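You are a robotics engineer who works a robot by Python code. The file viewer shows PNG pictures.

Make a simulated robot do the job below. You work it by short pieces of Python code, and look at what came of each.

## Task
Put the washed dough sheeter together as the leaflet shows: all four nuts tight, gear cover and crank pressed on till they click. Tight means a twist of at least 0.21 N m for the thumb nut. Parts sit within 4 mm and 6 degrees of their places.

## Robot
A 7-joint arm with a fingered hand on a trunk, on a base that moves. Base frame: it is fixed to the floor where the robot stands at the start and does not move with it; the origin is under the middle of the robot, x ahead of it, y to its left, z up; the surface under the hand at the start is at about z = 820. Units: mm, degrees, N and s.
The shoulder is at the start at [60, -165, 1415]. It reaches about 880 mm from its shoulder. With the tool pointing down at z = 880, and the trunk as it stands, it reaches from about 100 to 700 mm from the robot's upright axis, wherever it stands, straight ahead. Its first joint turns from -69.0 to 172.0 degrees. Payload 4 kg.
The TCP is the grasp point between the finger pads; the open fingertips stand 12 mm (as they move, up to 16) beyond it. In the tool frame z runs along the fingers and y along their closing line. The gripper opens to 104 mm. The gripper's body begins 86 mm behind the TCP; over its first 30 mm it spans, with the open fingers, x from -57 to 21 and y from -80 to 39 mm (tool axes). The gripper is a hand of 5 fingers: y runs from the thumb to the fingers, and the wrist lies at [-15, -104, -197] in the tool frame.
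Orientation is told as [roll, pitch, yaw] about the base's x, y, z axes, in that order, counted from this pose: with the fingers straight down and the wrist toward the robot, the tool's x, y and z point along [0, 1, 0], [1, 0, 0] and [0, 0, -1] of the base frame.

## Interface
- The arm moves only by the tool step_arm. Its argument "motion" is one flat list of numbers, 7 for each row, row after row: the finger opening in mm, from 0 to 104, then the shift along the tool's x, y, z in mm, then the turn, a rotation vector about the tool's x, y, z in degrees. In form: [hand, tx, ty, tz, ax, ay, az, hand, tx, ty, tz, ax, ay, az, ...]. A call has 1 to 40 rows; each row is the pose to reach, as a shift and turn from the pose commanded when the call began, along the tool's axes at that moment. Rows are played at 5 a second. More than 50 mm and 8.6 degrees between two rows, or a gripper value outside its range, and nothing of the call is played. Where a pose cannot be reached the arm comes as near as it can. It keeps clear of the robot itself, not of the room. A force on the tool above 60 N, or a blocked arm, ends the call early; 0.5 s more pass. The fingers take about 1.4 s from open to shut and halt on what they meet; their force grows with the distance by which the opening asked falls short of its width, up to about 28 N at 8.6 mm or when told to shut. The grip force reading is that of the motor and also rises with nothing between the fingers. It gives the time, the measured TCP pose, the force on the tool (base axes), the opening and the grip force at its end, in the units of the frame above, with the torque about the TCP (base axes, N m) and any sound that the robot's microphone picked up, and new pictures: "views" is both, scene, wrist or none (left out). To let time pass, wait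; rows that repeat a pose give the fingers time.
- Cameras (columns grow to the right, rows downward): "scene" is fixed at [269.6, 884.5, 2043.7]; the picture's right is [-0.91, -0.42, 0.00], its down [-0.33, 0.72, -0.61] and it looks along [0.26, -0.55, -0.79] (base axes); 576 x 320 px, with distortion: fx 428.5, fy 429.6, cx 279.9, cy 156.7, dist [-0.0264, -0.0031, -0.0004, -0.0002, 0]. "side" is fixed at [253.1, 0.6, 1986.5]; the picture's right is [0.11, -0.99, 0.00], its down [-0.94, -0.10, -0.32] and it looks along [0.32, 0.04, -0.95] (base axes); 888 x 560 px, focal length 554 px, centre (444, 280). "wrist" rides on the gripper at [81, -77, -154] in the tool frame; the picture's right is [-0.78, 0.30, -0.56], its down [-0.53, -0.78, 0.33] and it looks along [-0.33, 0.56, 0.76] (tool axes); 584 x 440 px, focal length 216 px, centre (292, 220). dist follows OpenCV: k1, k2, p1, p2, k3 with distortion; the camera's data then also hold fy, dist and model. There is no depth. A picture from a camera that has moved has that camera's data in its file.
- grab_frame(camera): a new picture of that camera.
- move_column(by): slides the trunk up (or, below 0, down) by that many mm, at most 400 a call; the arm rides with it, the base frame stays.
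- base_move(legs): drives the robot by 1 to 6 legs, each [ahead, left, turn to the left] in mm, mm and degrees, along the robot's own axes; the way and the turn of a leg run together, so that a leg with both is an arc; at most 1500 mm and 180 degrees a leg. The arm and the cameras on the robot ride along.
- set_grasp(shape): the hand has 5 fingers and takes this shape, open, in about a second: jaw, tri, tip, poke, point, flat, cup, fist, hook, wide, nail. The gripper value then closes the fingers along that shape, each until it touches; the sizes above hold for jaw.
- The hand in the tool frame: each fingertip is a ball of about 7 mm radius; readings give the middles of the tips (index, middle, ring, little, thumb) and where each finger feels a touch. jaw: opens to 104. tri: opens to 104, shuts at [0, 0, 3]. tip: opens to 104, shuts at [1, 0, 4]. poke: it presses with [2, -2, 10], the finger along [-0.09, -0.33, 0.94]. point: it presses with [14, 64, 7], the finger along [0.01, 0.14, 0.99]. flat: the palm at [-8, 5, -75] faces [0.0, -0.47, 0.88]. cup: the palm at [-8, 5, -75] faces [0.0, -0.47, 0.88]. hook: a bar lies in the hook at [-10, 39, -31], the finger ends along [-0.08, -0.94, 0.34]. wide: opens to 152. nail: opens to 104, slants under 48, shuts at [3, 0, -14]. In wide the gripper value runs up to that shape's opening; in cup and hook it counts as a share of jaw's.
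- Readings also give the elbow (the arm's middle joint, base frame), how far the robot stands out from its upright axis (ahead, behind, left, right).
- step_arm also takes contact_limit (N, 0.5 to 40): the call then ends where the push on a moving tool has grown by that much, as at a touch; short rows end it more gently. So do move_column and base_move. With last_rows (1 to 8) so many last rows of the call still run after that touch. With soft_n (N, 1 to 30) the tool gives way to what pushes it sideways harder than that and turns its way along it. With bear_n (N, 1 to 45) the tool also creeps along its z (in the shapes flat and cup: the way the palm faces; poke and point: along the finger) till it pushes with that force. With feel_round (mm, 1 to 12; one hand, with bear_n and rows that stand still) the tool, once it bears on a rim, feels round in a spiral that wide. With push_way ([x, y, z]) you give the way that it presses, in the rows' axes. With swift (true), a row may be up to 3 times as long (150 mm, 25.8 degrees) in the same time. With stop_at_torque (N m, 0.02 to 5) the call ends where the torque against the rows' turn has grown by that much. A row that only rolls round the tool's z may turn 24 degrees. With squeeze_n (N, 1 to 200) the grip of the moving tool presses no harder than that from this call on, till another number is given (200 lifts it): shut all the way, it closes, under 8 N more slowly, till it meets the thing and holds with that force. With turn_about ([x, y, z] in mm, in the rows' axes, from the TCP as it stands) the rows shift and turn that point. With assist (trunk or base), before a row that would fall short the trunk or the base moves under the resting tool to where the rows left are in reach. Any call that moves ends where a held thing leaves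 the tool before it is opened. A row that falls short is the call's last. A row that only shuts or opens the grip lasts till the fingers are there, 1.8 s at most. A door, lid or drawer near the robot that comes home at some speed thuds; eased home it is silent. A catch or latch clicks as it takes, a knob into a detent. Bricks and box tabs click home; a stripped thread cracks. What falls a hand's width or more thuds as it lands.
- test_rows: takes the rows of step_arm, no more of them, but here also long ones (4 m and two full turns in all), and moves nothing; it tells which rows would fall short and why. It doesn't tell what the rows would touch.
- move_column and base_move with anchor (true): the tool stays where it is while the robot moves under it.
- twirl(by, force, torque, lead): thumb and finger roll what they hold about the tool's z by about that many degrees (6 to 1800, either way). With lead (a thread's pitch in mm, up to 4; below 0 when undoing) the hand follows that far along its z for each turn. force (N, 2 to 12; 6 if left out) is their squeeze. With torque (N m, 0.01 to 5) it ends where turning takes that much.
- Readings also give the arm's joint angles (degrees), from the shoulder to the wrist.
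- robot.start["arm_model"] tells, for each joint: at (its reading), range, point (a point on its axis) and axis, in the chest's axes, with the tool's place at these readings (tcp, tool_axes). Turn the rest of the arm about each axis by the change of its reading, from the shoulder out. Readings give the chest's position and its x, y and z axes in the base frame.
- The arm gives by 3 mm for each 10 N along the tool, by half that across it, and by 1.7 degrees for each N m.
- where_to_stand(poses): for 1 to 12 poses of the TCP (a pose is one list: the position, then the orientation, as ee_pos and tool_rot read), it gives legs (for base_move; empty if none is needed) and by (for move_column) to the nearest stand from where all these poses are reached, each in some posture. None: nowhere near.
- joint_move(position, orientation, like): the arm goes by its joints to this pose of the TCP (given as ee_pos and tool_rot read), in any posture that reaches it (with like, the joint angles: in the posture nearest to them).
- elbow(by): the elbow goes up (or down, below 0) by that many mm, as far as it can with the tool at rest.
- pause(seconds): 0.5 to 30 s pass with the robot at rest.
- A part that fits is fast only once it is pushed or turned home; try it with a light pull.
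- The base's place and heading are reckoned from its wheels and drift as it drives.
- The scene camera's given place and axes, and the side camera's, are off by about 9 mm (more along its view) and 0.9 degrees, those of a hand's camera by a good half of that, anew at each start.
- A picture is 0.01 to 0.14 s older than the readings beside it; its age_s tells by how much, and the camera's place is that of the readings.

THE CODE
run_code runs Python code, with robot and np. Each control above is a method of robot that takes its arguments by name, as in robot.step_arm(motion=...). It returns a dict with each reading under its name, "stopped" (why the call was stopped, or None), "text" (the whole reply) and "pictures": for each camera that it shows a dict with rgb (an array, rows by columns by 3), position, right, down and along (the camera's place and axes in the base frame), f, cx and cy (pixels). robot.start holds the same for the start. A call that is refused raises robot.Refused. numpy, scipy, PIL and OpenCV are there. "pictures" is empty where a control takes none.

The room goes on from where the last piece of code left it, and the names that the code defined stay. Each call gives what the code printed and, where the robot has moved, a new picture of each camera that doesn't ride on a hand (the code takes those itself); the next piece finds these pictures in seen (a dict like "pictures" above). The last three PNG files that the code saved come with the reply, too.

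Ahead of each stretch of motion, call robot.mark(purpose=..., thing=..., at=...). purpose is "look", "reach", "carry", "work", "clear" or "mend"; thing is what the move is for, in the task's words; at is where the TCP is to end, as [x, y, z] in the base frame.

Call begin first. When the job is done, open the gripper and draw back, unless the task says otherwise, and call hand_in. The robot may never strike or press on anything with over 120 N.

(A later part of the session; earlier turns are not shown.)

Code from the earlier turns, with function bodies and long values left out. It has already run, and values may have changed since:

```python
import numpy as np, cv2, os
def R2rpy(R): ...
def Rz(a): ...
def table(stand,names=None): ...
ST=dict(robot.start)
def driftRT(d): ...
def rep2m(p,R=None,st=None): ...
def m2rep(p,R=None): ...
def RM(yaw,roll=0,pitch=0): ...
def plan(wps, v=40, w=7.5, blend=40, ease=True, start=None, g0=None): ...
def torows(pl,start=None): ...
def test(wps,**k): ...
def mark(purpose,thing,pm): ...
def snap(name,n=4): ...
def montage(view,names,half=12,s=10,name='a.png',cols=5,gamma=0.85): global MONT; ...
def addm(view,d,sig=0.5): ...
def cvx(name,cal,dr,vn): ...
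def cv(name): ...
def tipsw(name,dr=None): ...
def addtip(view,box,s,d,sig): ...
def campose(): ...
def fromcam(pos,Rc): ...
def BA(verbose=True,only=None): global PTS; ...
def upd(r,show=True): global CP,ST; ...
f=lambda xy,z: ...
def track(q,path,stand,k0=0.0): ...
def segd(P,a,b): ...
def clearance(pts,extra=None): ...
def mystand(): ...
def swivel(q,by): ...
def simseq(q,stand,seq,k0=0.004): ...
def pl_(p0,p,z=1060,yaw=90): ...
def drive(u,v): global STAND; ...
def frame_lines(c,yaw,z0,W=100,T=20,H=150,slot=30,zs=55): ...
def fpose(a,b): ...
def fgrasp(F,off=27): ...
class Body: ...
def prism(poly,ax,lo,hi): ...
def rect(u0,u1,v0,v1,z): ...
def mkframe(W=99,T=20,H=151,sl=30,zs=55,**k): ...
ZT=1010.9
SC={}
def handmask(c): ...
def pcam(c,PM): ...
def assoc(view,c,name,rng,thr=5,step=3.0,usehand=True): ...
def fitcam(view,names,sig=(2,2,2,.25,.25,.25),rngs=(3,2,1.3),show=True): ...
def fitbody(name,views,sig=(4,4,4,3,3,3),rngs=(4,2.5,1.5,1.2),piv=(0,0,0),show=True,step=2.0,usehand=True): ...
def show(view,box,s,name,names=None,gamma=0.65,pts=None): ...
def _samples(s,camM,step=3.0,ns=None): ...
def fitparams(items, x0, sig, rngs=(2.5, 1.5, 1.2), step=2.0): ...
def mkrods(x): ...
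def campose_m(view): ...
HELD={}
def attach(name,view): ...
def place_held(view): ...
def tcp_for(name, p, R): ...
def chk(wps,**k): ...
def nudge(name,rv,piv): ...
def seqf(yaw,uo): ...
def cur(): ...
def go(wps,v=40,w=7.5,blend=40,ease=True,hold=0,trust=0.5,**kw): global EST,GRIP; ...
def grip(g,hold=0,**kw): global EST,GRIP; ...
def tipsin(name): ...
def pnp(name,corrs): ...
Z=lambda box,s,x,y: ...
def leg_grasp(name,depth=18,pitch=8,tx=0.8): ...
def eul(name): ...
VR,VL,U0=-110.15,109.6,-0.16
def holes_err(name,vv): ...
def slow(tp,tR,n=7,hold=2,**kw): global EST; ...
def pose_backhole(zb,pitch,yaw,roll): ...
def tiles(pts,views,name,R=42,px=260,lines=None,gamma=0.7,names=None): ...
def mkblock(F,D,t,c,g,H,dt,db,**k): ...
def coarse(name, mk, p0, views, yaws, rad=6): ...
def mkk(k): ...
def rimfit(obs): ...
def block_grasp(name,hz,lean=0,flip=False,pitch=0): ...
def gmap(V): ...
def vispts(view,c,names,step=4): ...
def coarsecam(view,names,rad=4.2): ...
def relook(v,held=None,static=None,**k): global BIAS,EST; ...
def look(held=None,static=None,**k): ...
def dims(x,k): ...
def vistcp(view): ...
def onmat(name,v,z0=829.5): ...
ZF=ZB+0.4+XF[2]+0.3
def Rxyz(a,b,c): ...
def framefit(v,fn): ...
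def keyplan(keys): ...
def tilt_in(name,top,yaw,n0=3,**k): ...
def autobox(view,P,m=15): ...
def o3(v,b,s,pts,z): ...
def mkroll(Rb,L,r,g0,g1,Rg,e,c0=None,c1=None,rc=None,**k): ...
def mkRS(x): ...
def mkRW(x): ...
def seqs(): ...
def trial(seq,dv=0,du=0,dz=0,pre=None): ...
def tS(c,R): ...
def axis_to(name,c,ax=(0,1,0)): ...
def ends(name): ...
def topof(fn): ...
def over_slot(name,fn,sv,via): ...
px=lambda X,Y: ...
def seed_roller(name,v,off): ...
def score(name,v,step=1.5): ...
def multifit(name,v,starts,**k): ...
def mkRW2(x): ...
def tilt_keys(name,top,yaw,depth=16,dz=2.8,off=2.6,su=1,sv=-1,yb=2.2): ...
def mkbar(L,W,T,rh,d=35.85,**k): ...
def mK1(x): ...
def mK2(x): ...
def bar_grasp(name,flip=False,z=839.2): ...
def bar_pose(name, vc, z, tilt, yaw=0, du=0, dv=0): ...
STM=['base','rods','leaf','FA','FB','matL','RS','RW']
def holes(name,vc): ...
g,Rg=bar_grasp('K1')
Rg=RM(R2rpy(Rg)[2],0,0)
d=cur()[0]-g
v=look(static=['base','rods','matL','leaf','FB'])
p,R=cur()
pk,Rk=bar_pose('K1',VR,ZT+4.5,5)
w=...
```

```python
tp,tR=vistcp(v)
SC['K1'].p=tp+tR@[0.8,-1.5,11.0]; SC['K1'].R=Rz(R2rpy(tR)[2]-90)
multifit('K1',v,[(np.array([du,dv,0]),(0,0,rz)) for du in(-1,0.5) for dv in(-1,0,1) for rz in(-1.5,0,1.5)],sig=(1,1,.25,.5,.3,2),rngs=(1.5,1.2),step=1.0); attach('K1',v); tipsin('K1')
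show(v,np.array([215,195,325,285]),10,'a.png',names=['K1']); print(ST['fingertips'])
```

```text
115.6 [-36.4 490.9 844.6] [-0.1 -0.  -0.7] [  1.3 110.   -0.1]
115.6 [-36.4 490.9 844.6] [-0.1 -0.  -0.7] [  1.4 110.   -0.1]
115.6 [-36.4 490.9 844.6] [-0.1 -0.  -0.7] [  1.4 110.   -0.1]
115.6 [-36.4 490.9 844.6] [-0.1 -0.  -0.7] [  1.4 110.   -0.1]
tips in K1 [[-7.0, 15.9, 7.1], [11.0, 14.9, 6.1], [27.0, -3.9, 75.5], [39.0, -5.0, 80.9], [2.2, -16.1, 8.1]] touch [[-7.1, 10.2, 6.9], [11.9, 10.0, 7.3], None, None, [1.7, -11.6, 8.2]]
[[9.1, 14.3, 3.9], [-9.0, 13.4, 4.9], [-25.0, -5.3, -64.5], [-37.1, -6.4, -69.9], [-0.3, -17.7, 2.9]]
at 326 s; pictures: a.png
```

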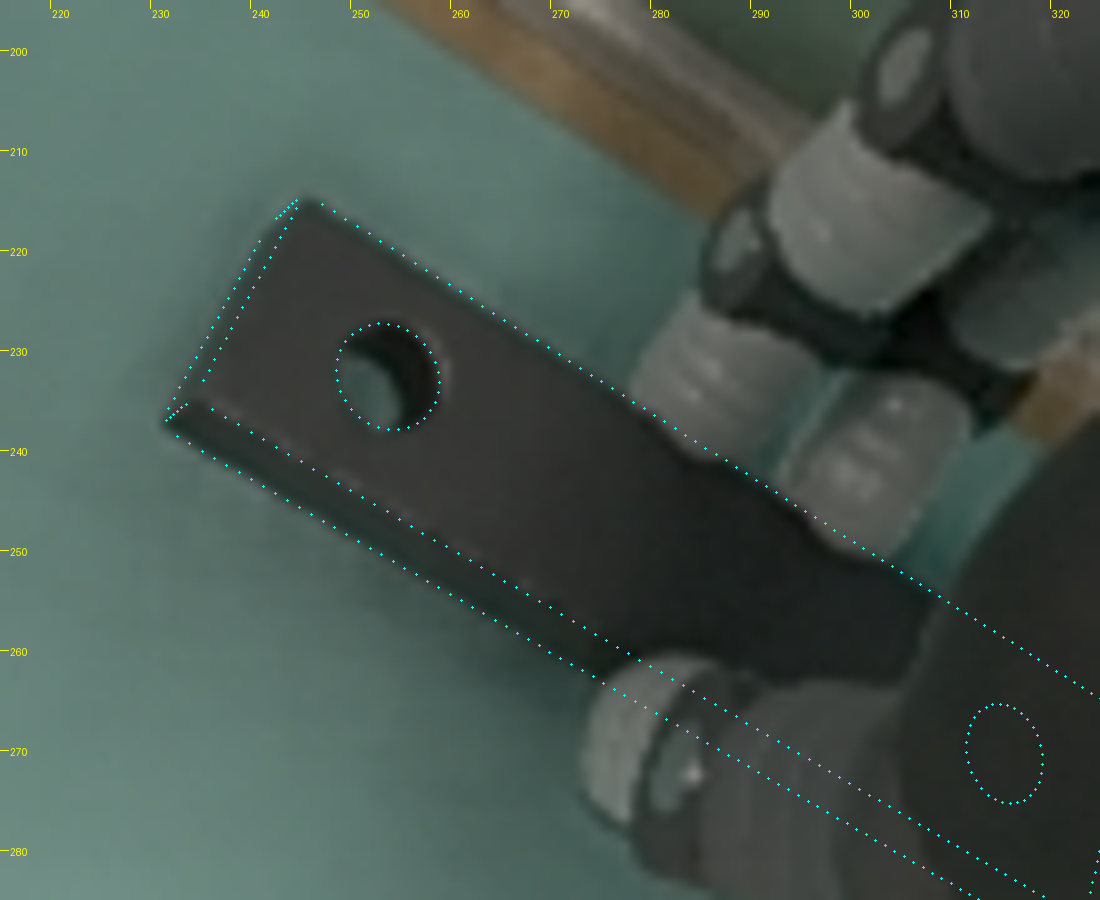

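```python
p,R=cur(); pk,Rk=bar_pose('K1',VR,ZT+4.5,5)
w=[(p+[0,-5,70],None,None),([-5,300,1020],RM(90,-2,0),None),([5,150,1050],RM(90,-3,0),None),(pk+[2,40,22],Rk,None),(pk,Rk,None)]
print(pk,R2rpy(Rk)); chk(w,v=42,w=7)
r=go(w,v=42,w=7,hold=2)
v=look('K1',static=STM,sig=(1,1,.25,.4,.4,1.5),rngs=(2,1.5,1.2),step=1.0); tipsin('K1'); holes('K1',VR)
show(v,np.array([205,190,345,320]),8,'a.png',names=['K1','FA','rods'])
show(v,np.array([240,90,380,190]),8,'b.png',names=['K2'])
```

```text
[   0.77899813 -108.58139118 1029.67542196] [-5.01703566 -0.04721899 89.77699934]
rows 19 err 0 clear 108 lim 18 [  77  107 -102   94  134  -66 -107] | every row is in reach
t 331.0 stop None | M [   4.  -107.3 1029. ] [-5.2 -0.1 90.3] F [ 1.3  0.4 -0.3] T [-0.01 -0.02  0.01] gap 14.5 gf 8.7 q [  80  107 -102   95  132  -66 -105] elb [-299 -209 1348] {'mean force': [-0.18, 0.27, -0.53], 'touch': [[9.0, 9.1, 4.2], [-9.5, 9.4, 3.8], None, None, [0.4, -12.9, 2.2]]}
W122 cam [-0.78 -1.07 -0.11  0.06 -0.17 -0.02] n 655 med 0.28
  vis TCP [   1.4 -106.5 1028. ] [-5.32, -0.2, 90.16] vis-read [-0.9  2.2 -0.8]
K1 p [   1.08 -108.12 1016.82] rpy [-0.1  -5.11 -0.26] n 201 med 0.16 sd [0.22 0.26 0.25 0.9  0.73 0.53]
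tips in K1 [[-7.9, 15.8, 7.2], [10.3, 15.1, 6.3], [26.2, -2.5, 76.1], [38.2, -5.0, 81.1], [1.8, -16.1, 8.1]] touch [[-7.7, 10.6, 6.9], [10.8, 11.1, 7.4], None, None, [1.0, -11.3, 8.8]]
holes-rods [[1.34, 2.19, 2.72], [1.15, 1.87, 9.12]]
at 331 s; pictures: scene, side, a.png, b.png
```

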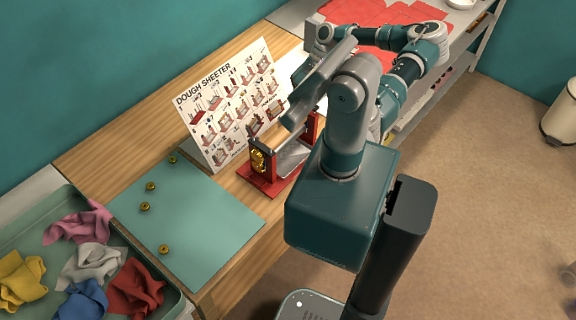

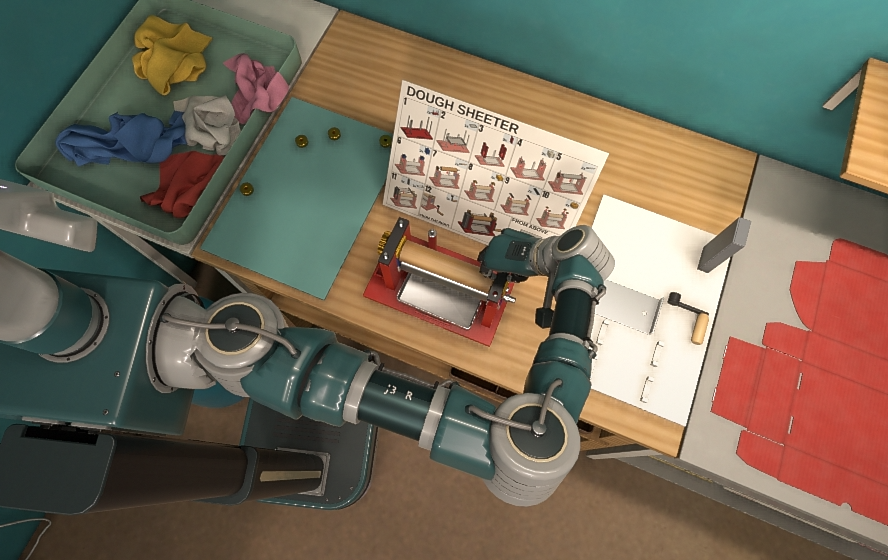

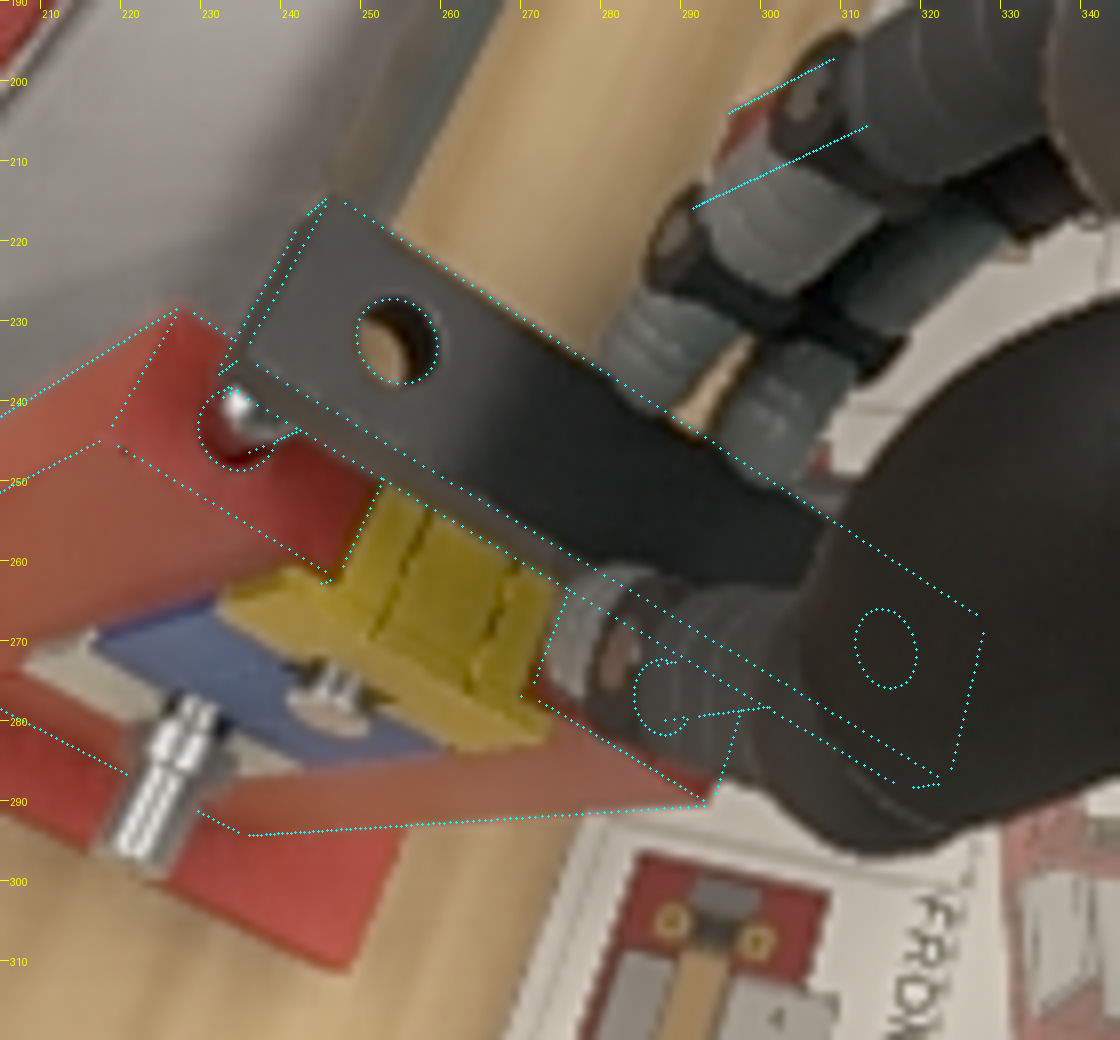

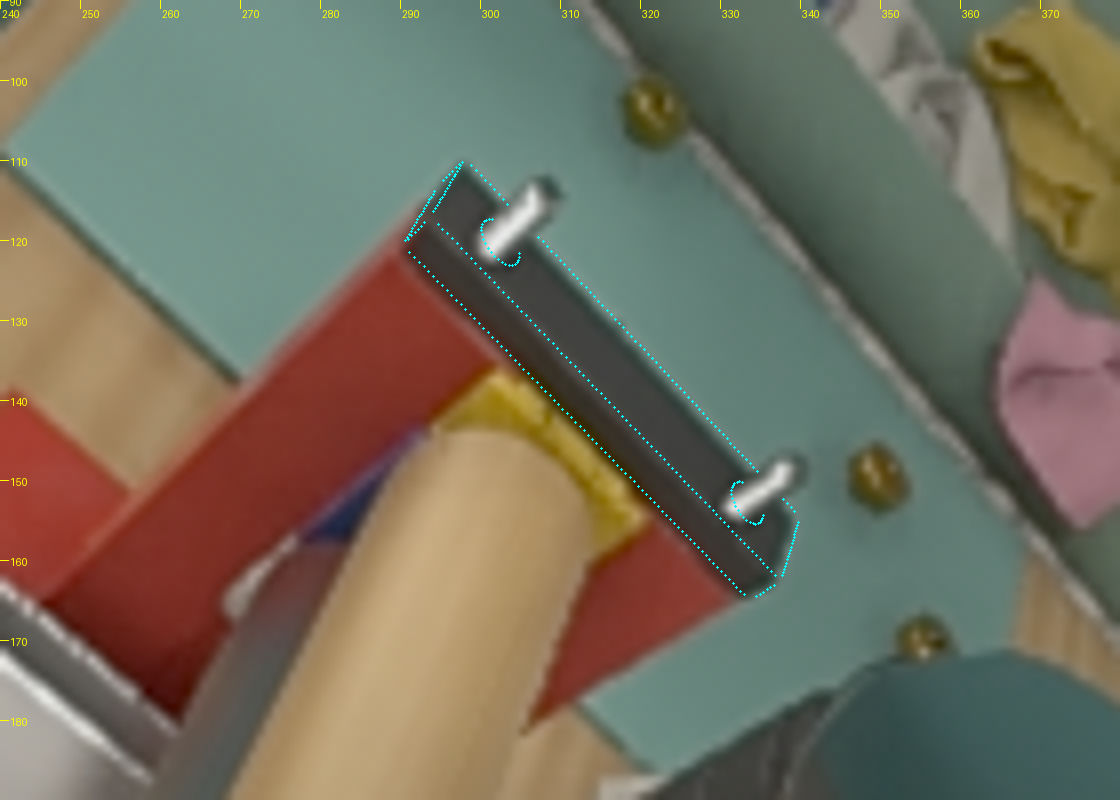

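```python
fitbody('K2',['W122','W117'],sig=(1,1,2,.5,.5,1),rngs=(2,1.5,1.2),step=1.0)
pk,Rk=bar_pose('K1',VR,ZT+1.3,5)
r=slow(pk,Rk,n=2,hold=2)
v=look('K1',static=STM,sig=(1,1,.25,.4,.4,1.5),rngs=(2,1.5,1.2),step=1.0); holes('K1',VR)
show(v,np.array([215,205,295,275]),14,'a.png',names=['K1','FA','rods'])
```

```text
K2 p [  0.46 111.47 985.07] rpy [ 0.82 -0.72 -0.58] n 566 med 0.16 sd [0.17 0.22 0.23 0.71 0.32 0.34]
t 332.0 stop None | M [   0.9 -109.4 1026.5] [-5.2 -0.2 90.3] F [-0.1  0.1 -0.9] T [-0.04 -0.03 -0.01] gap 14.5 gf 9.0 q [  80  108 -103   95  132  -66 -106] elb [-299 -205 1348] {'mean force': [0.03, 0.0, -0.66], 'touch': [[8.7, 9.1, 4.2], [-8.7, 7.7, 4.7], None, None, [-0.1, -13.0, 3.3]]}
W123 cam [-0.55 -1.24  0.03  0.14 -0.14 -0.01] n 662 med 0.26
  vis TCP [  -0.6 -108.8 1026. ] [-5.32, -0.19, 90.13] vis-read [-1.4  2.4 -0.8]
K1 p [  -0.94 -110.47 1014.9 ] rpy [-0.27 -5.   -0.2 ] n 204 med 0.16 sd [0.2  0.25 0.25 0.66 0.55 0.47]
holes-rods [[-0.69, -0.19, 0.87], [-0.86, -0.44, 7.12]]
at 332 s; pictures: scene, side, a.png
```

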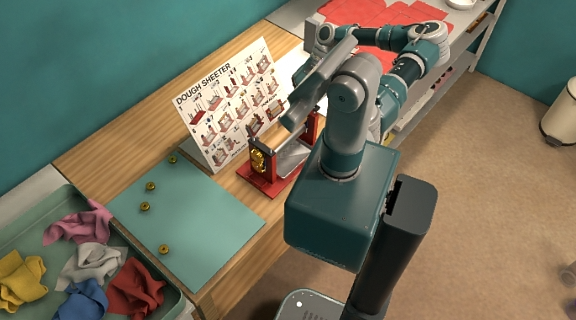

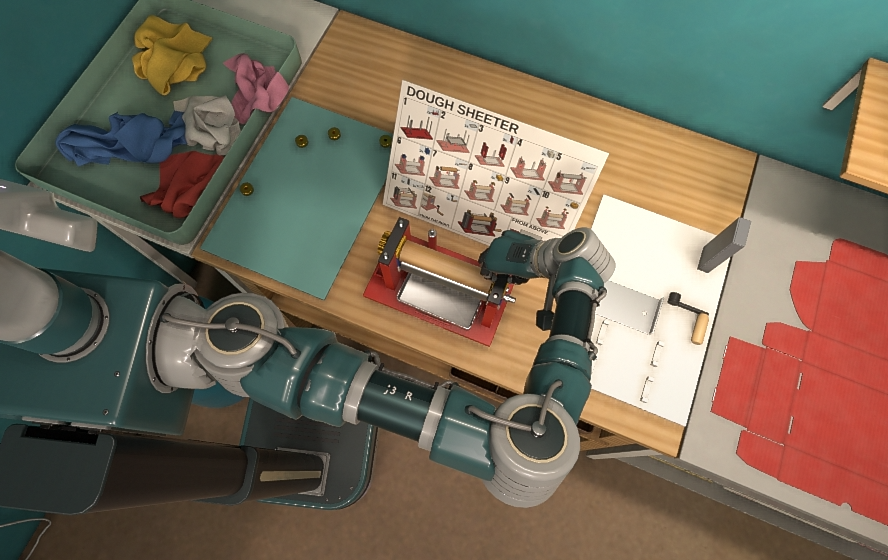

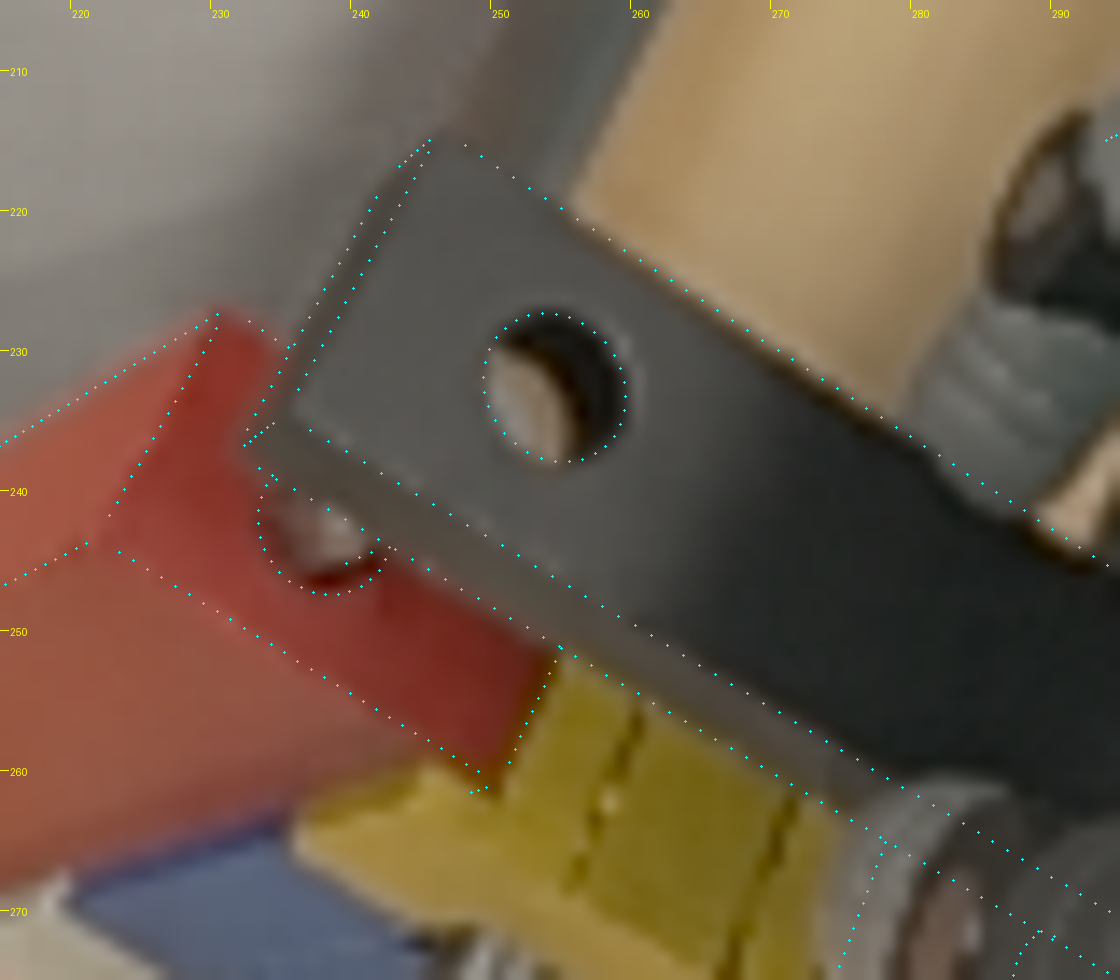

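```python
keys=[(bar_pose('K1',VR,ZT-4.5,5),2),(bar_pose('K1',VR,ZT-6.5,0),3),(bar_pose('K1',VR,ZF+3,0),4)]
r=upd(robot.step_arm(motion=torows(keyplan(keys)),contact_limit=2.5))
v=look('K1',static=STM,sig=(1,1,1,1,3,1.5),rngs=(3,2,1.2),step=1.0); holes('K1',VR); tipsin('K1')
show(v,np.array([205,190,345,320]),8,'a.png',names=['K1','FA','rods'])
```

```text
t 334.2 stop None | M [   1.6 -107.9  999.2] [ 0.2 -0.4 90.5] F [-0.2 -1.5 -0.7] T [-0.    0.01 -0.04] gap 15.2 gf 9.3 q [  78  102 -106   90  134  -67 -106] elb [-270 -203 1345] {'touch': [[9.4, 8.8, 3.5], [-8.3, 9.7, 4.2], None, None, [-0.2, -13.8, 3.6]]}
W124 cam [-0.93 -1.38 -0.31 -0.02 -0.12 -0.06] n 663 med 0.27
  vis TCP [   1.4 -107.8 1000.3] [0.06, -0.44, 90.43] vis-read [-1.   2.2  0.4]
K1 p [  -0.14 -109.91  990.07] rpy [-1.55 -2.88 -1.74] n 182 med 0.23 sd [0.35 1.02 1.84 1.78 1.5  0.79]
holes-rods [[0.03, 1.32, -22.63], [0.01, -0.85, -19.03]]
tips in K1 [[-7.8, 15.9, 7.3], [9.2, 17.0, 6.7], [30.5, -3.3, 73.6], [42.8, -5.5, 77.8], [2.8, -15.7, 6.6]] touch [[-7.9, 10.4, 7.5], [9.7, 12.0, 5.9], None, None, [2.5, -11.8, 6.1]]
at 334 s; pictures: scene, side, a.png
```

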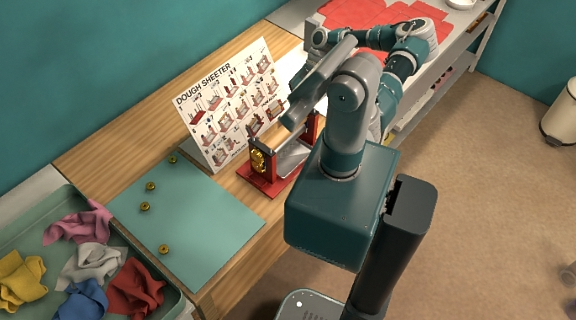

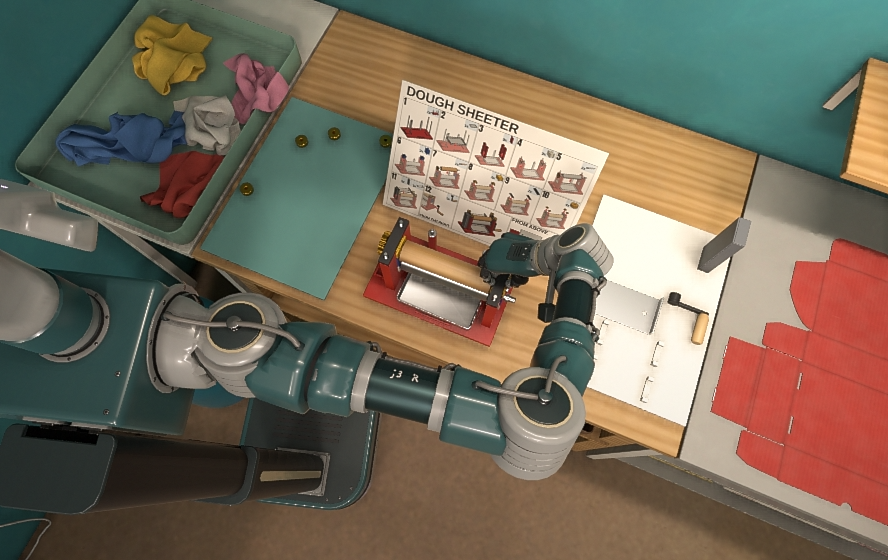

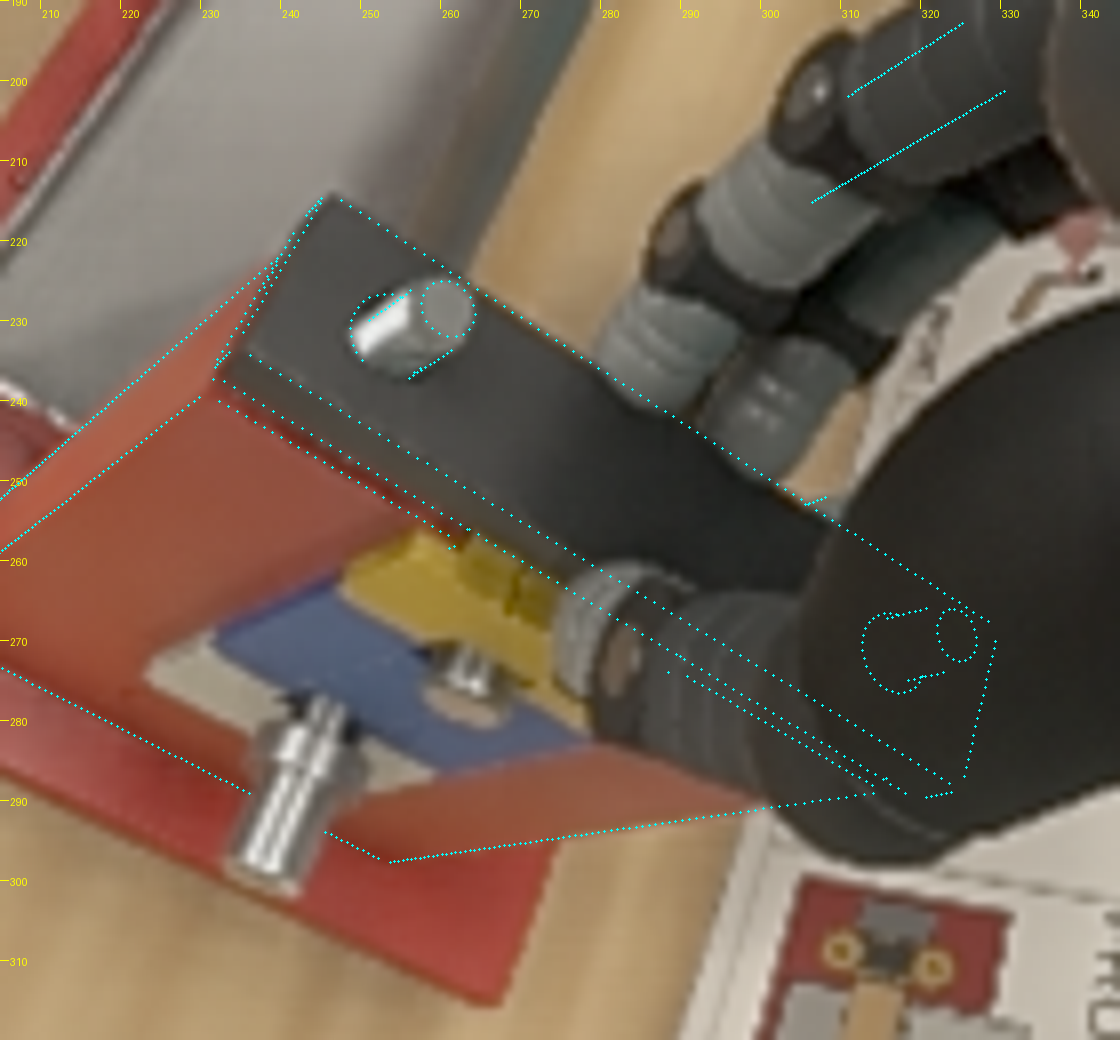

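```python
mark('clear','second black bar',[0,-108,1035])
r=grip(37); HELD.clear(); SC['K1'].p=np.array([0,-110,985.3]); SC['K1'].R=np.eye(3)
v=look(static=STM); fitbody('K1',[v],sig=(1,1,1,.5,.5,1),rngs=(2,1.5,1.2),step=1.0)
show(v,np.array([205,190,345,320]),8,'a.png',names=['K1','FA','rods'])
NP={'N1':np.array([43.3,510.2,838]),'N2':np.array([204.9,452.5,838]),'N3':np.array([252.9,390.5,838]),'N4':np.array([281.5,268,838])}
tiles(NP,['W75','W76','W82','W83','W98','W104'],'b.png',R=26,px=200,gamma=0.55)
```

```text
t 336.0 stop None | M [   1.1 -107.5 1000.1] [ 0.1 -0.4 90.5] F [0.2 0.5 0.7] T [-0.02  0.02  0.01] gap 35.7 gf 0.0 q [  78  102 -106   90  134  -67 -106] elb [-270 -203 1345] {'mean force': [-0.08, -0.23, -0.19]}
W125 cam [-1.45 -1.06 -0.13 -0.06 -0.16 -0.04] n 646 med 0.28
  vis TCP [   0.9 -107.7 1000.1] [-0.0, -0.47, 90.49] vis-read [-1.1  2.1  0. ]
K1 p [  -0.9  -109.31  985.51] rpy [-0.35 -0.12 -0.32] n 235 med 0.12 sd [0.25 0.54 0.97 1.06 0.6  0.38]
at 336 s; pictures: scene, side, a.png, b.png
```

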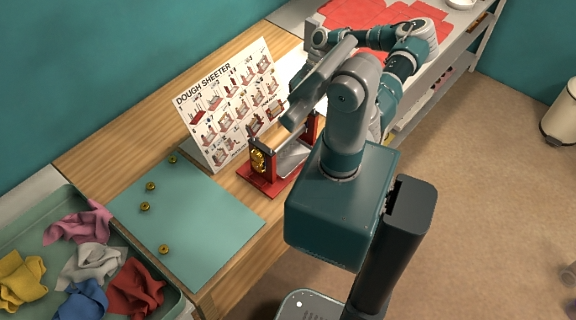

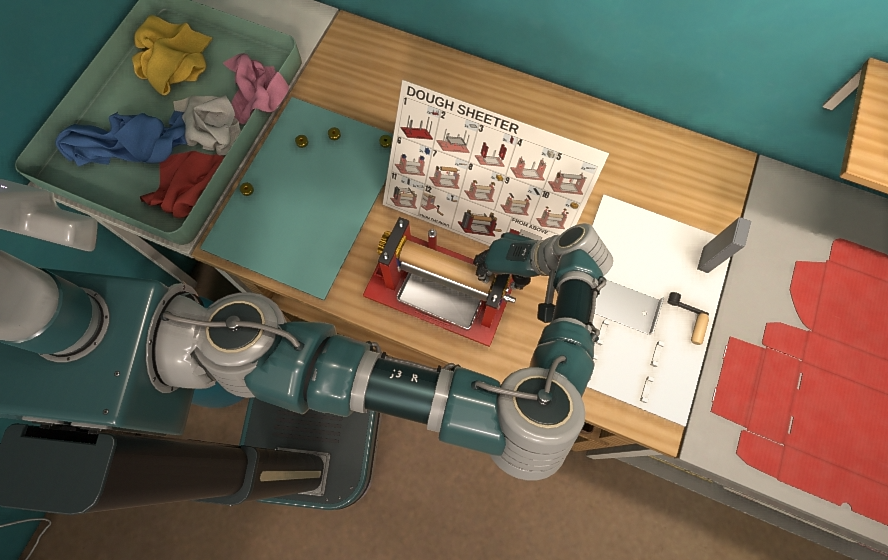

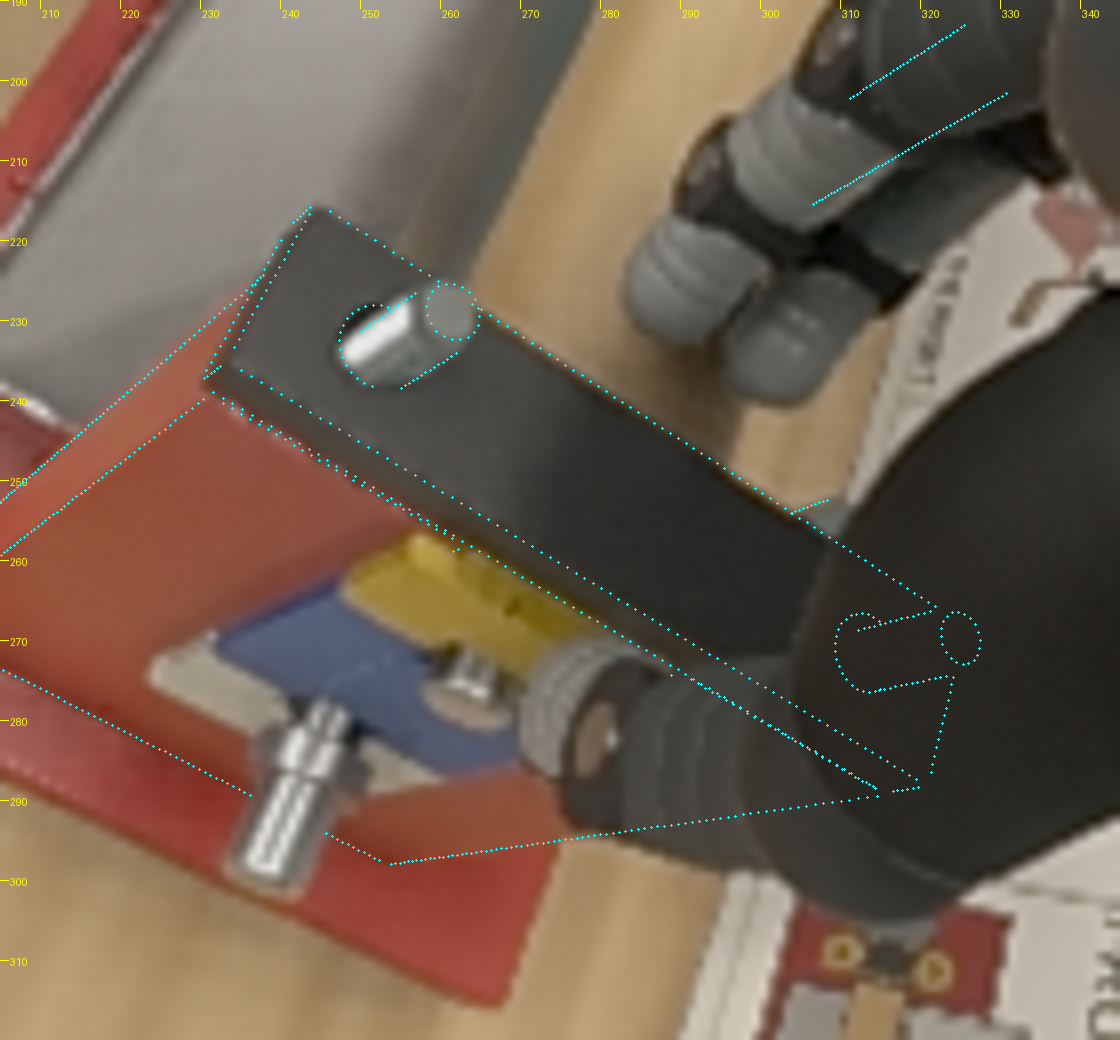

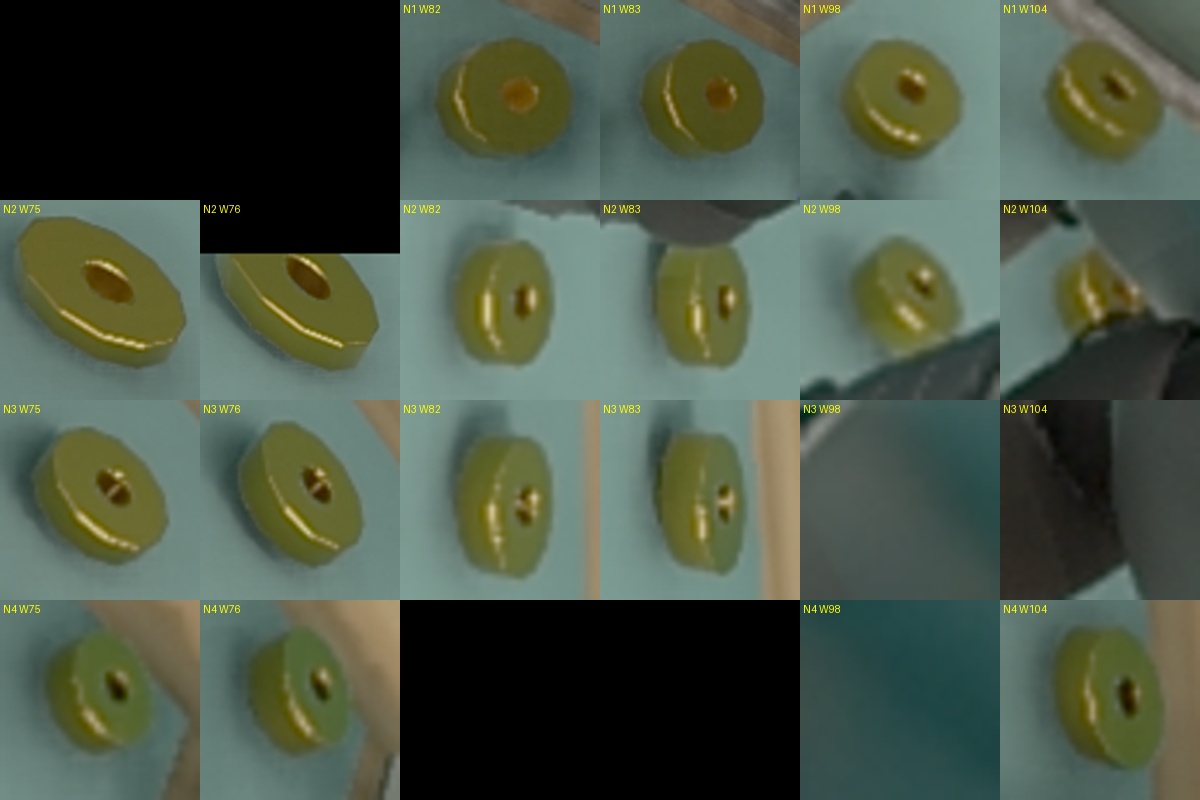

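```python
def mknut(R,H,rh,**k):
    n=(0,0,1); return Body([],[],[((0,0,0),(0,0,H),R)],[((0,0,0),n,R),((0,0,H),n,R),((0,0,H),n,rh)],**k)
def mN(i): return lambda x:mknut(x[0],x[2]-x[1],x[3],p=(x[4+2*i],x[5+2*i],x[1]))
xN=fitparams([('N1',mN(0),['W82','W83','W98','W99','W104','W105']),('N2',mN(1),['W75','W82','W83','W98']),('N3',mN(2),['W75','W76','W82','W83']),('N4',mN(3),['W75','W76','W104','W105','W110'])],
  [15,831,846,4.2,43.3,510.2,204.9,452.5,252.9,390.5,281.5,268],[2,4,2,1]+[2]*8,rngs=(3,2,1.5,1.2),step=1.5)
tiles({'N1':SC['N1'].p+[0,0,7]},['W83','W84','W99','W105'],'a.png',R=22,px=300,gamma=0.5,names=True)
tiles({'N1':SC['N1'].p+[0,0,7],'N4':SC['N4'].p+[0,0,7],'N3':SC['N3'].p+[0,0,7]},['W84','W105','W111','W120'],'b.png',R=24,px=290,gamma=0.5)
```

```text
x [14.49, 833.63, 843.53, 3.64, 44.04, 510.81, 206.01, 452.79, 253.9, 390.74, 282.14, 269.94] 
 sd [0.04, 0.15, 0.12, 0.11, 0.1, 0.09, 0.16, 0.08, 0.19, 0.08, 0.21, 0.12] n 2515 med 0.23
at 336 s; pictures: a.png, b.png
```

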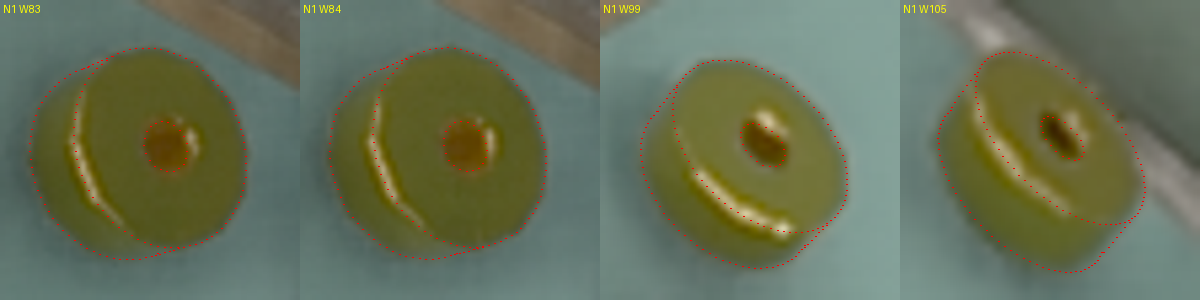

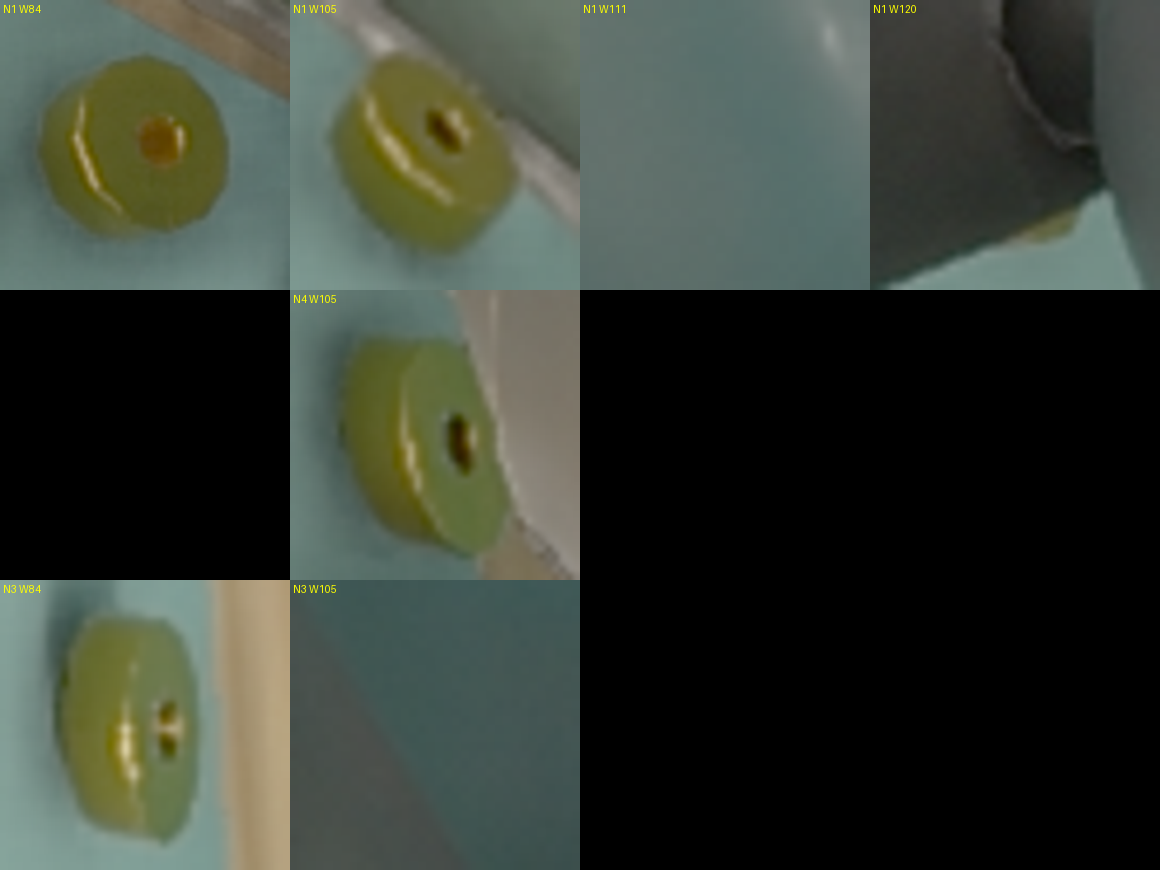

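```python
p,R=cur(); r=go([([p[0],p[1],1040],None,None)],v=40)
def nut_grasp(name,yaw,lean=0,z=838.8):
    b=SC[name]; R=RM(yaw,-lean,0); return np.array([b.p[0],b.p[1],z])-R@[0.6,-1.0,3.4],R
g,Rg=nut_grasp('N2',80); mark('reach','first nut',g)
r=upd(robot.set_grasp(shape='tip')); GRIP=104; print(ST['fingertips'])
w=[([10,-40,1050],None,85),([45,160,1048],RM(85),55),(g+[-25,-50,130],Rg,46),(g+[0,0,32],Rg,46)]
chk(w,v=45); chk(w+[(g,None,None)],v=45)
```

```text
t 336.7 stop None | M [   0.3 -107.9 1041.1] [-0.  -0.3 90.6] F [ 0.2 -0.6  0.1] T [ 0.02  0.01 -0.02] gap 35.7 gf 0.1 q [  79  105  -99   92  131  -73 -101] elb [-284 -205 1350] {}
t 337.6 stop None | M [   0.8 -108.  1041.1] [ 0.1 -0.4 90.5] F [-0.2  0.   0.3] T [ 0.   -0.01  0.  ] gap 99.6 gf 0.1 q [  79  105  -99   92  131  -73 -101] elb [-284 -205 1350] {}
[[-0.1, 58.9, 1.6], [-8.4, -3.8, -44.0], [-25.6, -7.0, -56.3], [-36.1, -7.4, -62.0], [0.1, -58.5, 2.6]]
rows 17 err 0 clear 98 lim 29 [ 63  17 -86  47 102 -40 -49] | every row is in reach
rows 18 err 0 clear 90 lim 28 [ 59  13 -83  39 104 -40 -56] | every row is in reach
at 338 s; pictures: scene, side
```

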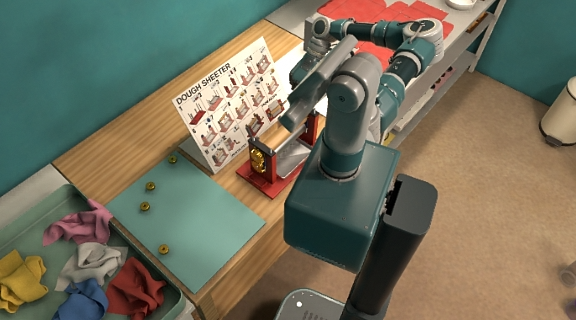

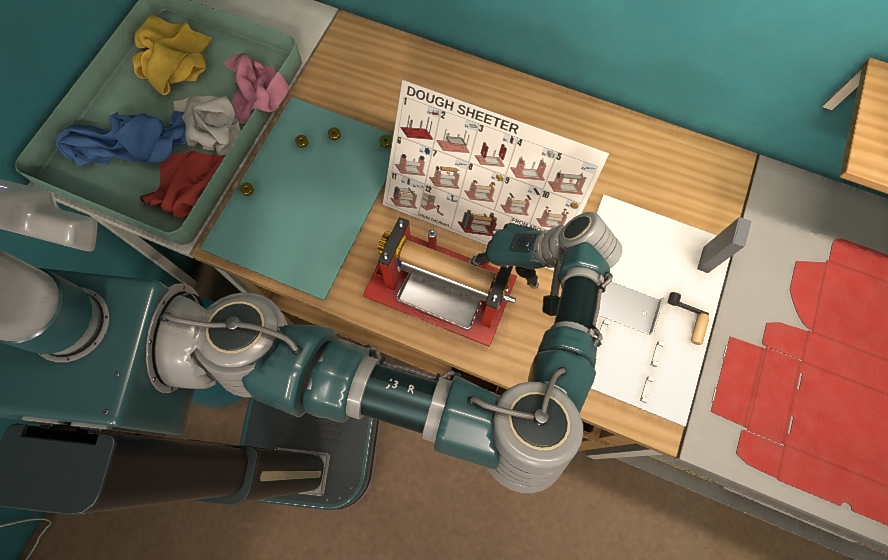

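```python
r=go(w,v=45,hold=2)
STATIC=['base','rods','matL','leaf','FB','N1','N2','N3','N4']
v=look(); fitbody('N2',[v],sig=(2,2,.2,.2,.2,.1),rngs=(2,1.5,1.2),step=1.0); print(ST['fingertips'])
show(v,np.array([120,100,420,400]),3.6,'a.png',names=['N1','N2','N3','N4','matL'])
```

```text
t 341.7 stop None | M [206.5 452.7 876.2] [-0.  -0.1 80. ] F [ 0.1 -0.2  0.2] T [-0.01 -0.01  0.  ] gap 45.9 gf 0.0 q [ 66  18 -93  50 108 -37 -49] elb [  -5  133 1203] {'mean force': [0.16, -0.09, 0.03]}
W126 cam [ 0.6   1.76  0.07  0.02  0.03 -0.07] n 235 med 0.2
  vis TCP [209.1 451.3 875.1] [0.09, -0.11, 80.02] vis-read [ 1.5  0.7 -1.1]
N2 p [205.89 452.82 833.61] rpy [ 0.03 -0.03 -0.  ] n 225 med 0.18 sd [0.17 0.15 0.2  0.23 0.23 0.1 ]
[[0.3, 30.2, 4.4], [-8.5, -3.6, -47.3], [-23.8, -7.5, -54.8], [-36.1, -7.4, -62.0], [-0.1, -30.7, 3.5]]
at 342 s; pictures: scene, side, a.png
```

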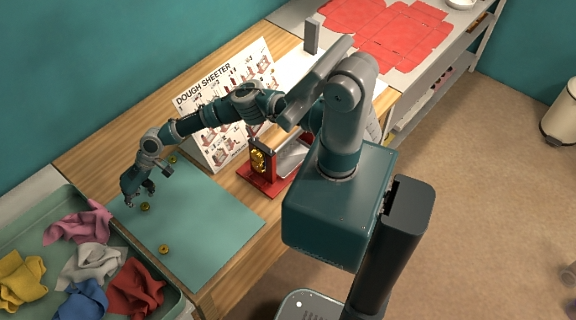

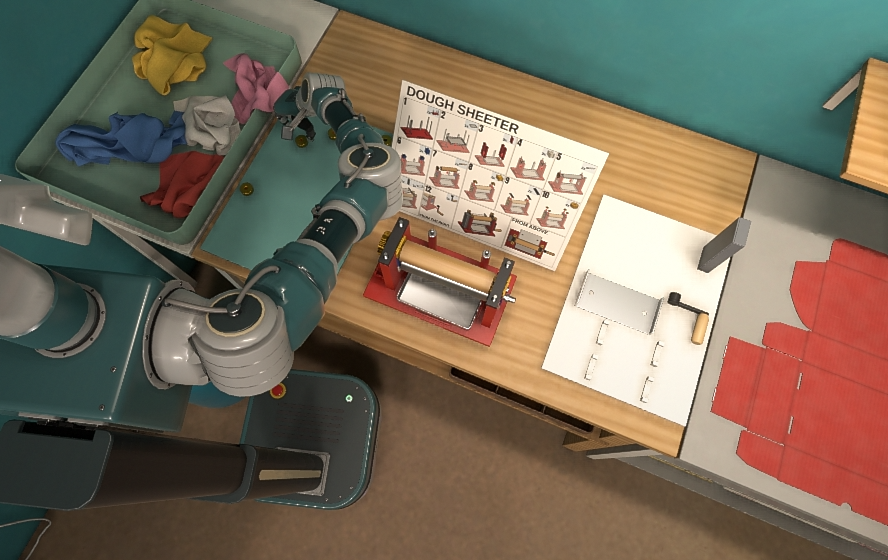

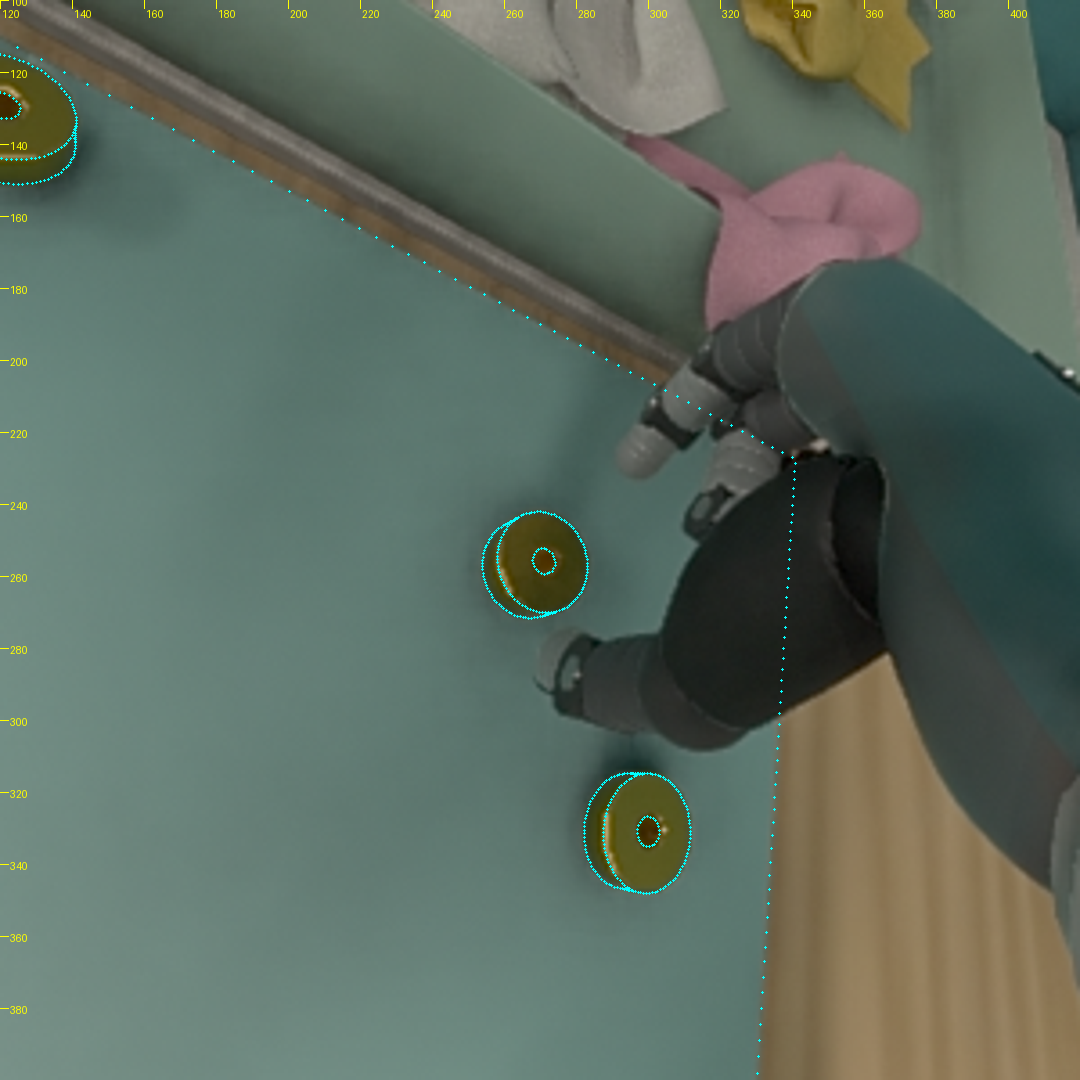

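```python
def nut_grasp(name,yaw,lean=0,z=838.9):
    b=SC[name]; R=RM(yaw,-lean,0); return np.array([b.p[0],b.p[1],z])-R@[0.2,-0.7,3.6],R
g,Rg=nut_grasp('N2',80)
r=go([(g+[0,0,16],Rg,None),(g,Rg,None)],v=18,blend=8,hold=1)
v=look(); tipsin('N2'); print(Rg.T@(cur()[0]-g))
show(v,np.array([230,190,350,310]),8,'a.png',names=['N2'])
```

```text
t 343.2 stop None | M [206.7 453.7 840.4] [-0.1 -0.1 79.9] F [ 0.7 -0.4 -0.1] T [-0.02  0.01 -0.01] gap 45.9 gf 0.1 q [ 62  14 -92  41 112 -36 -56] elb [ -12  151 1186] {}
W127 cam [-0.09  0.65  0.63  0.05  0.03  0.07] n 228 med 0.25
  vis TCP [206.9 453.8 840.2] [-0.04, -0.07, 79.97] vis-read [ 0.7  1.4 -0.8]
tips in N2 [[6.0, 30.8, 2.2], [8.8, -4.1, 53.9], [23.2, -10.6, 61.4], [35.3, -12.6, 68.6], [-4.2, -29.2, 3.1]] touch []
[-0.65458211  0.46118343  2.29753395]
at 343 s; pictures: scene, side, a.png
```

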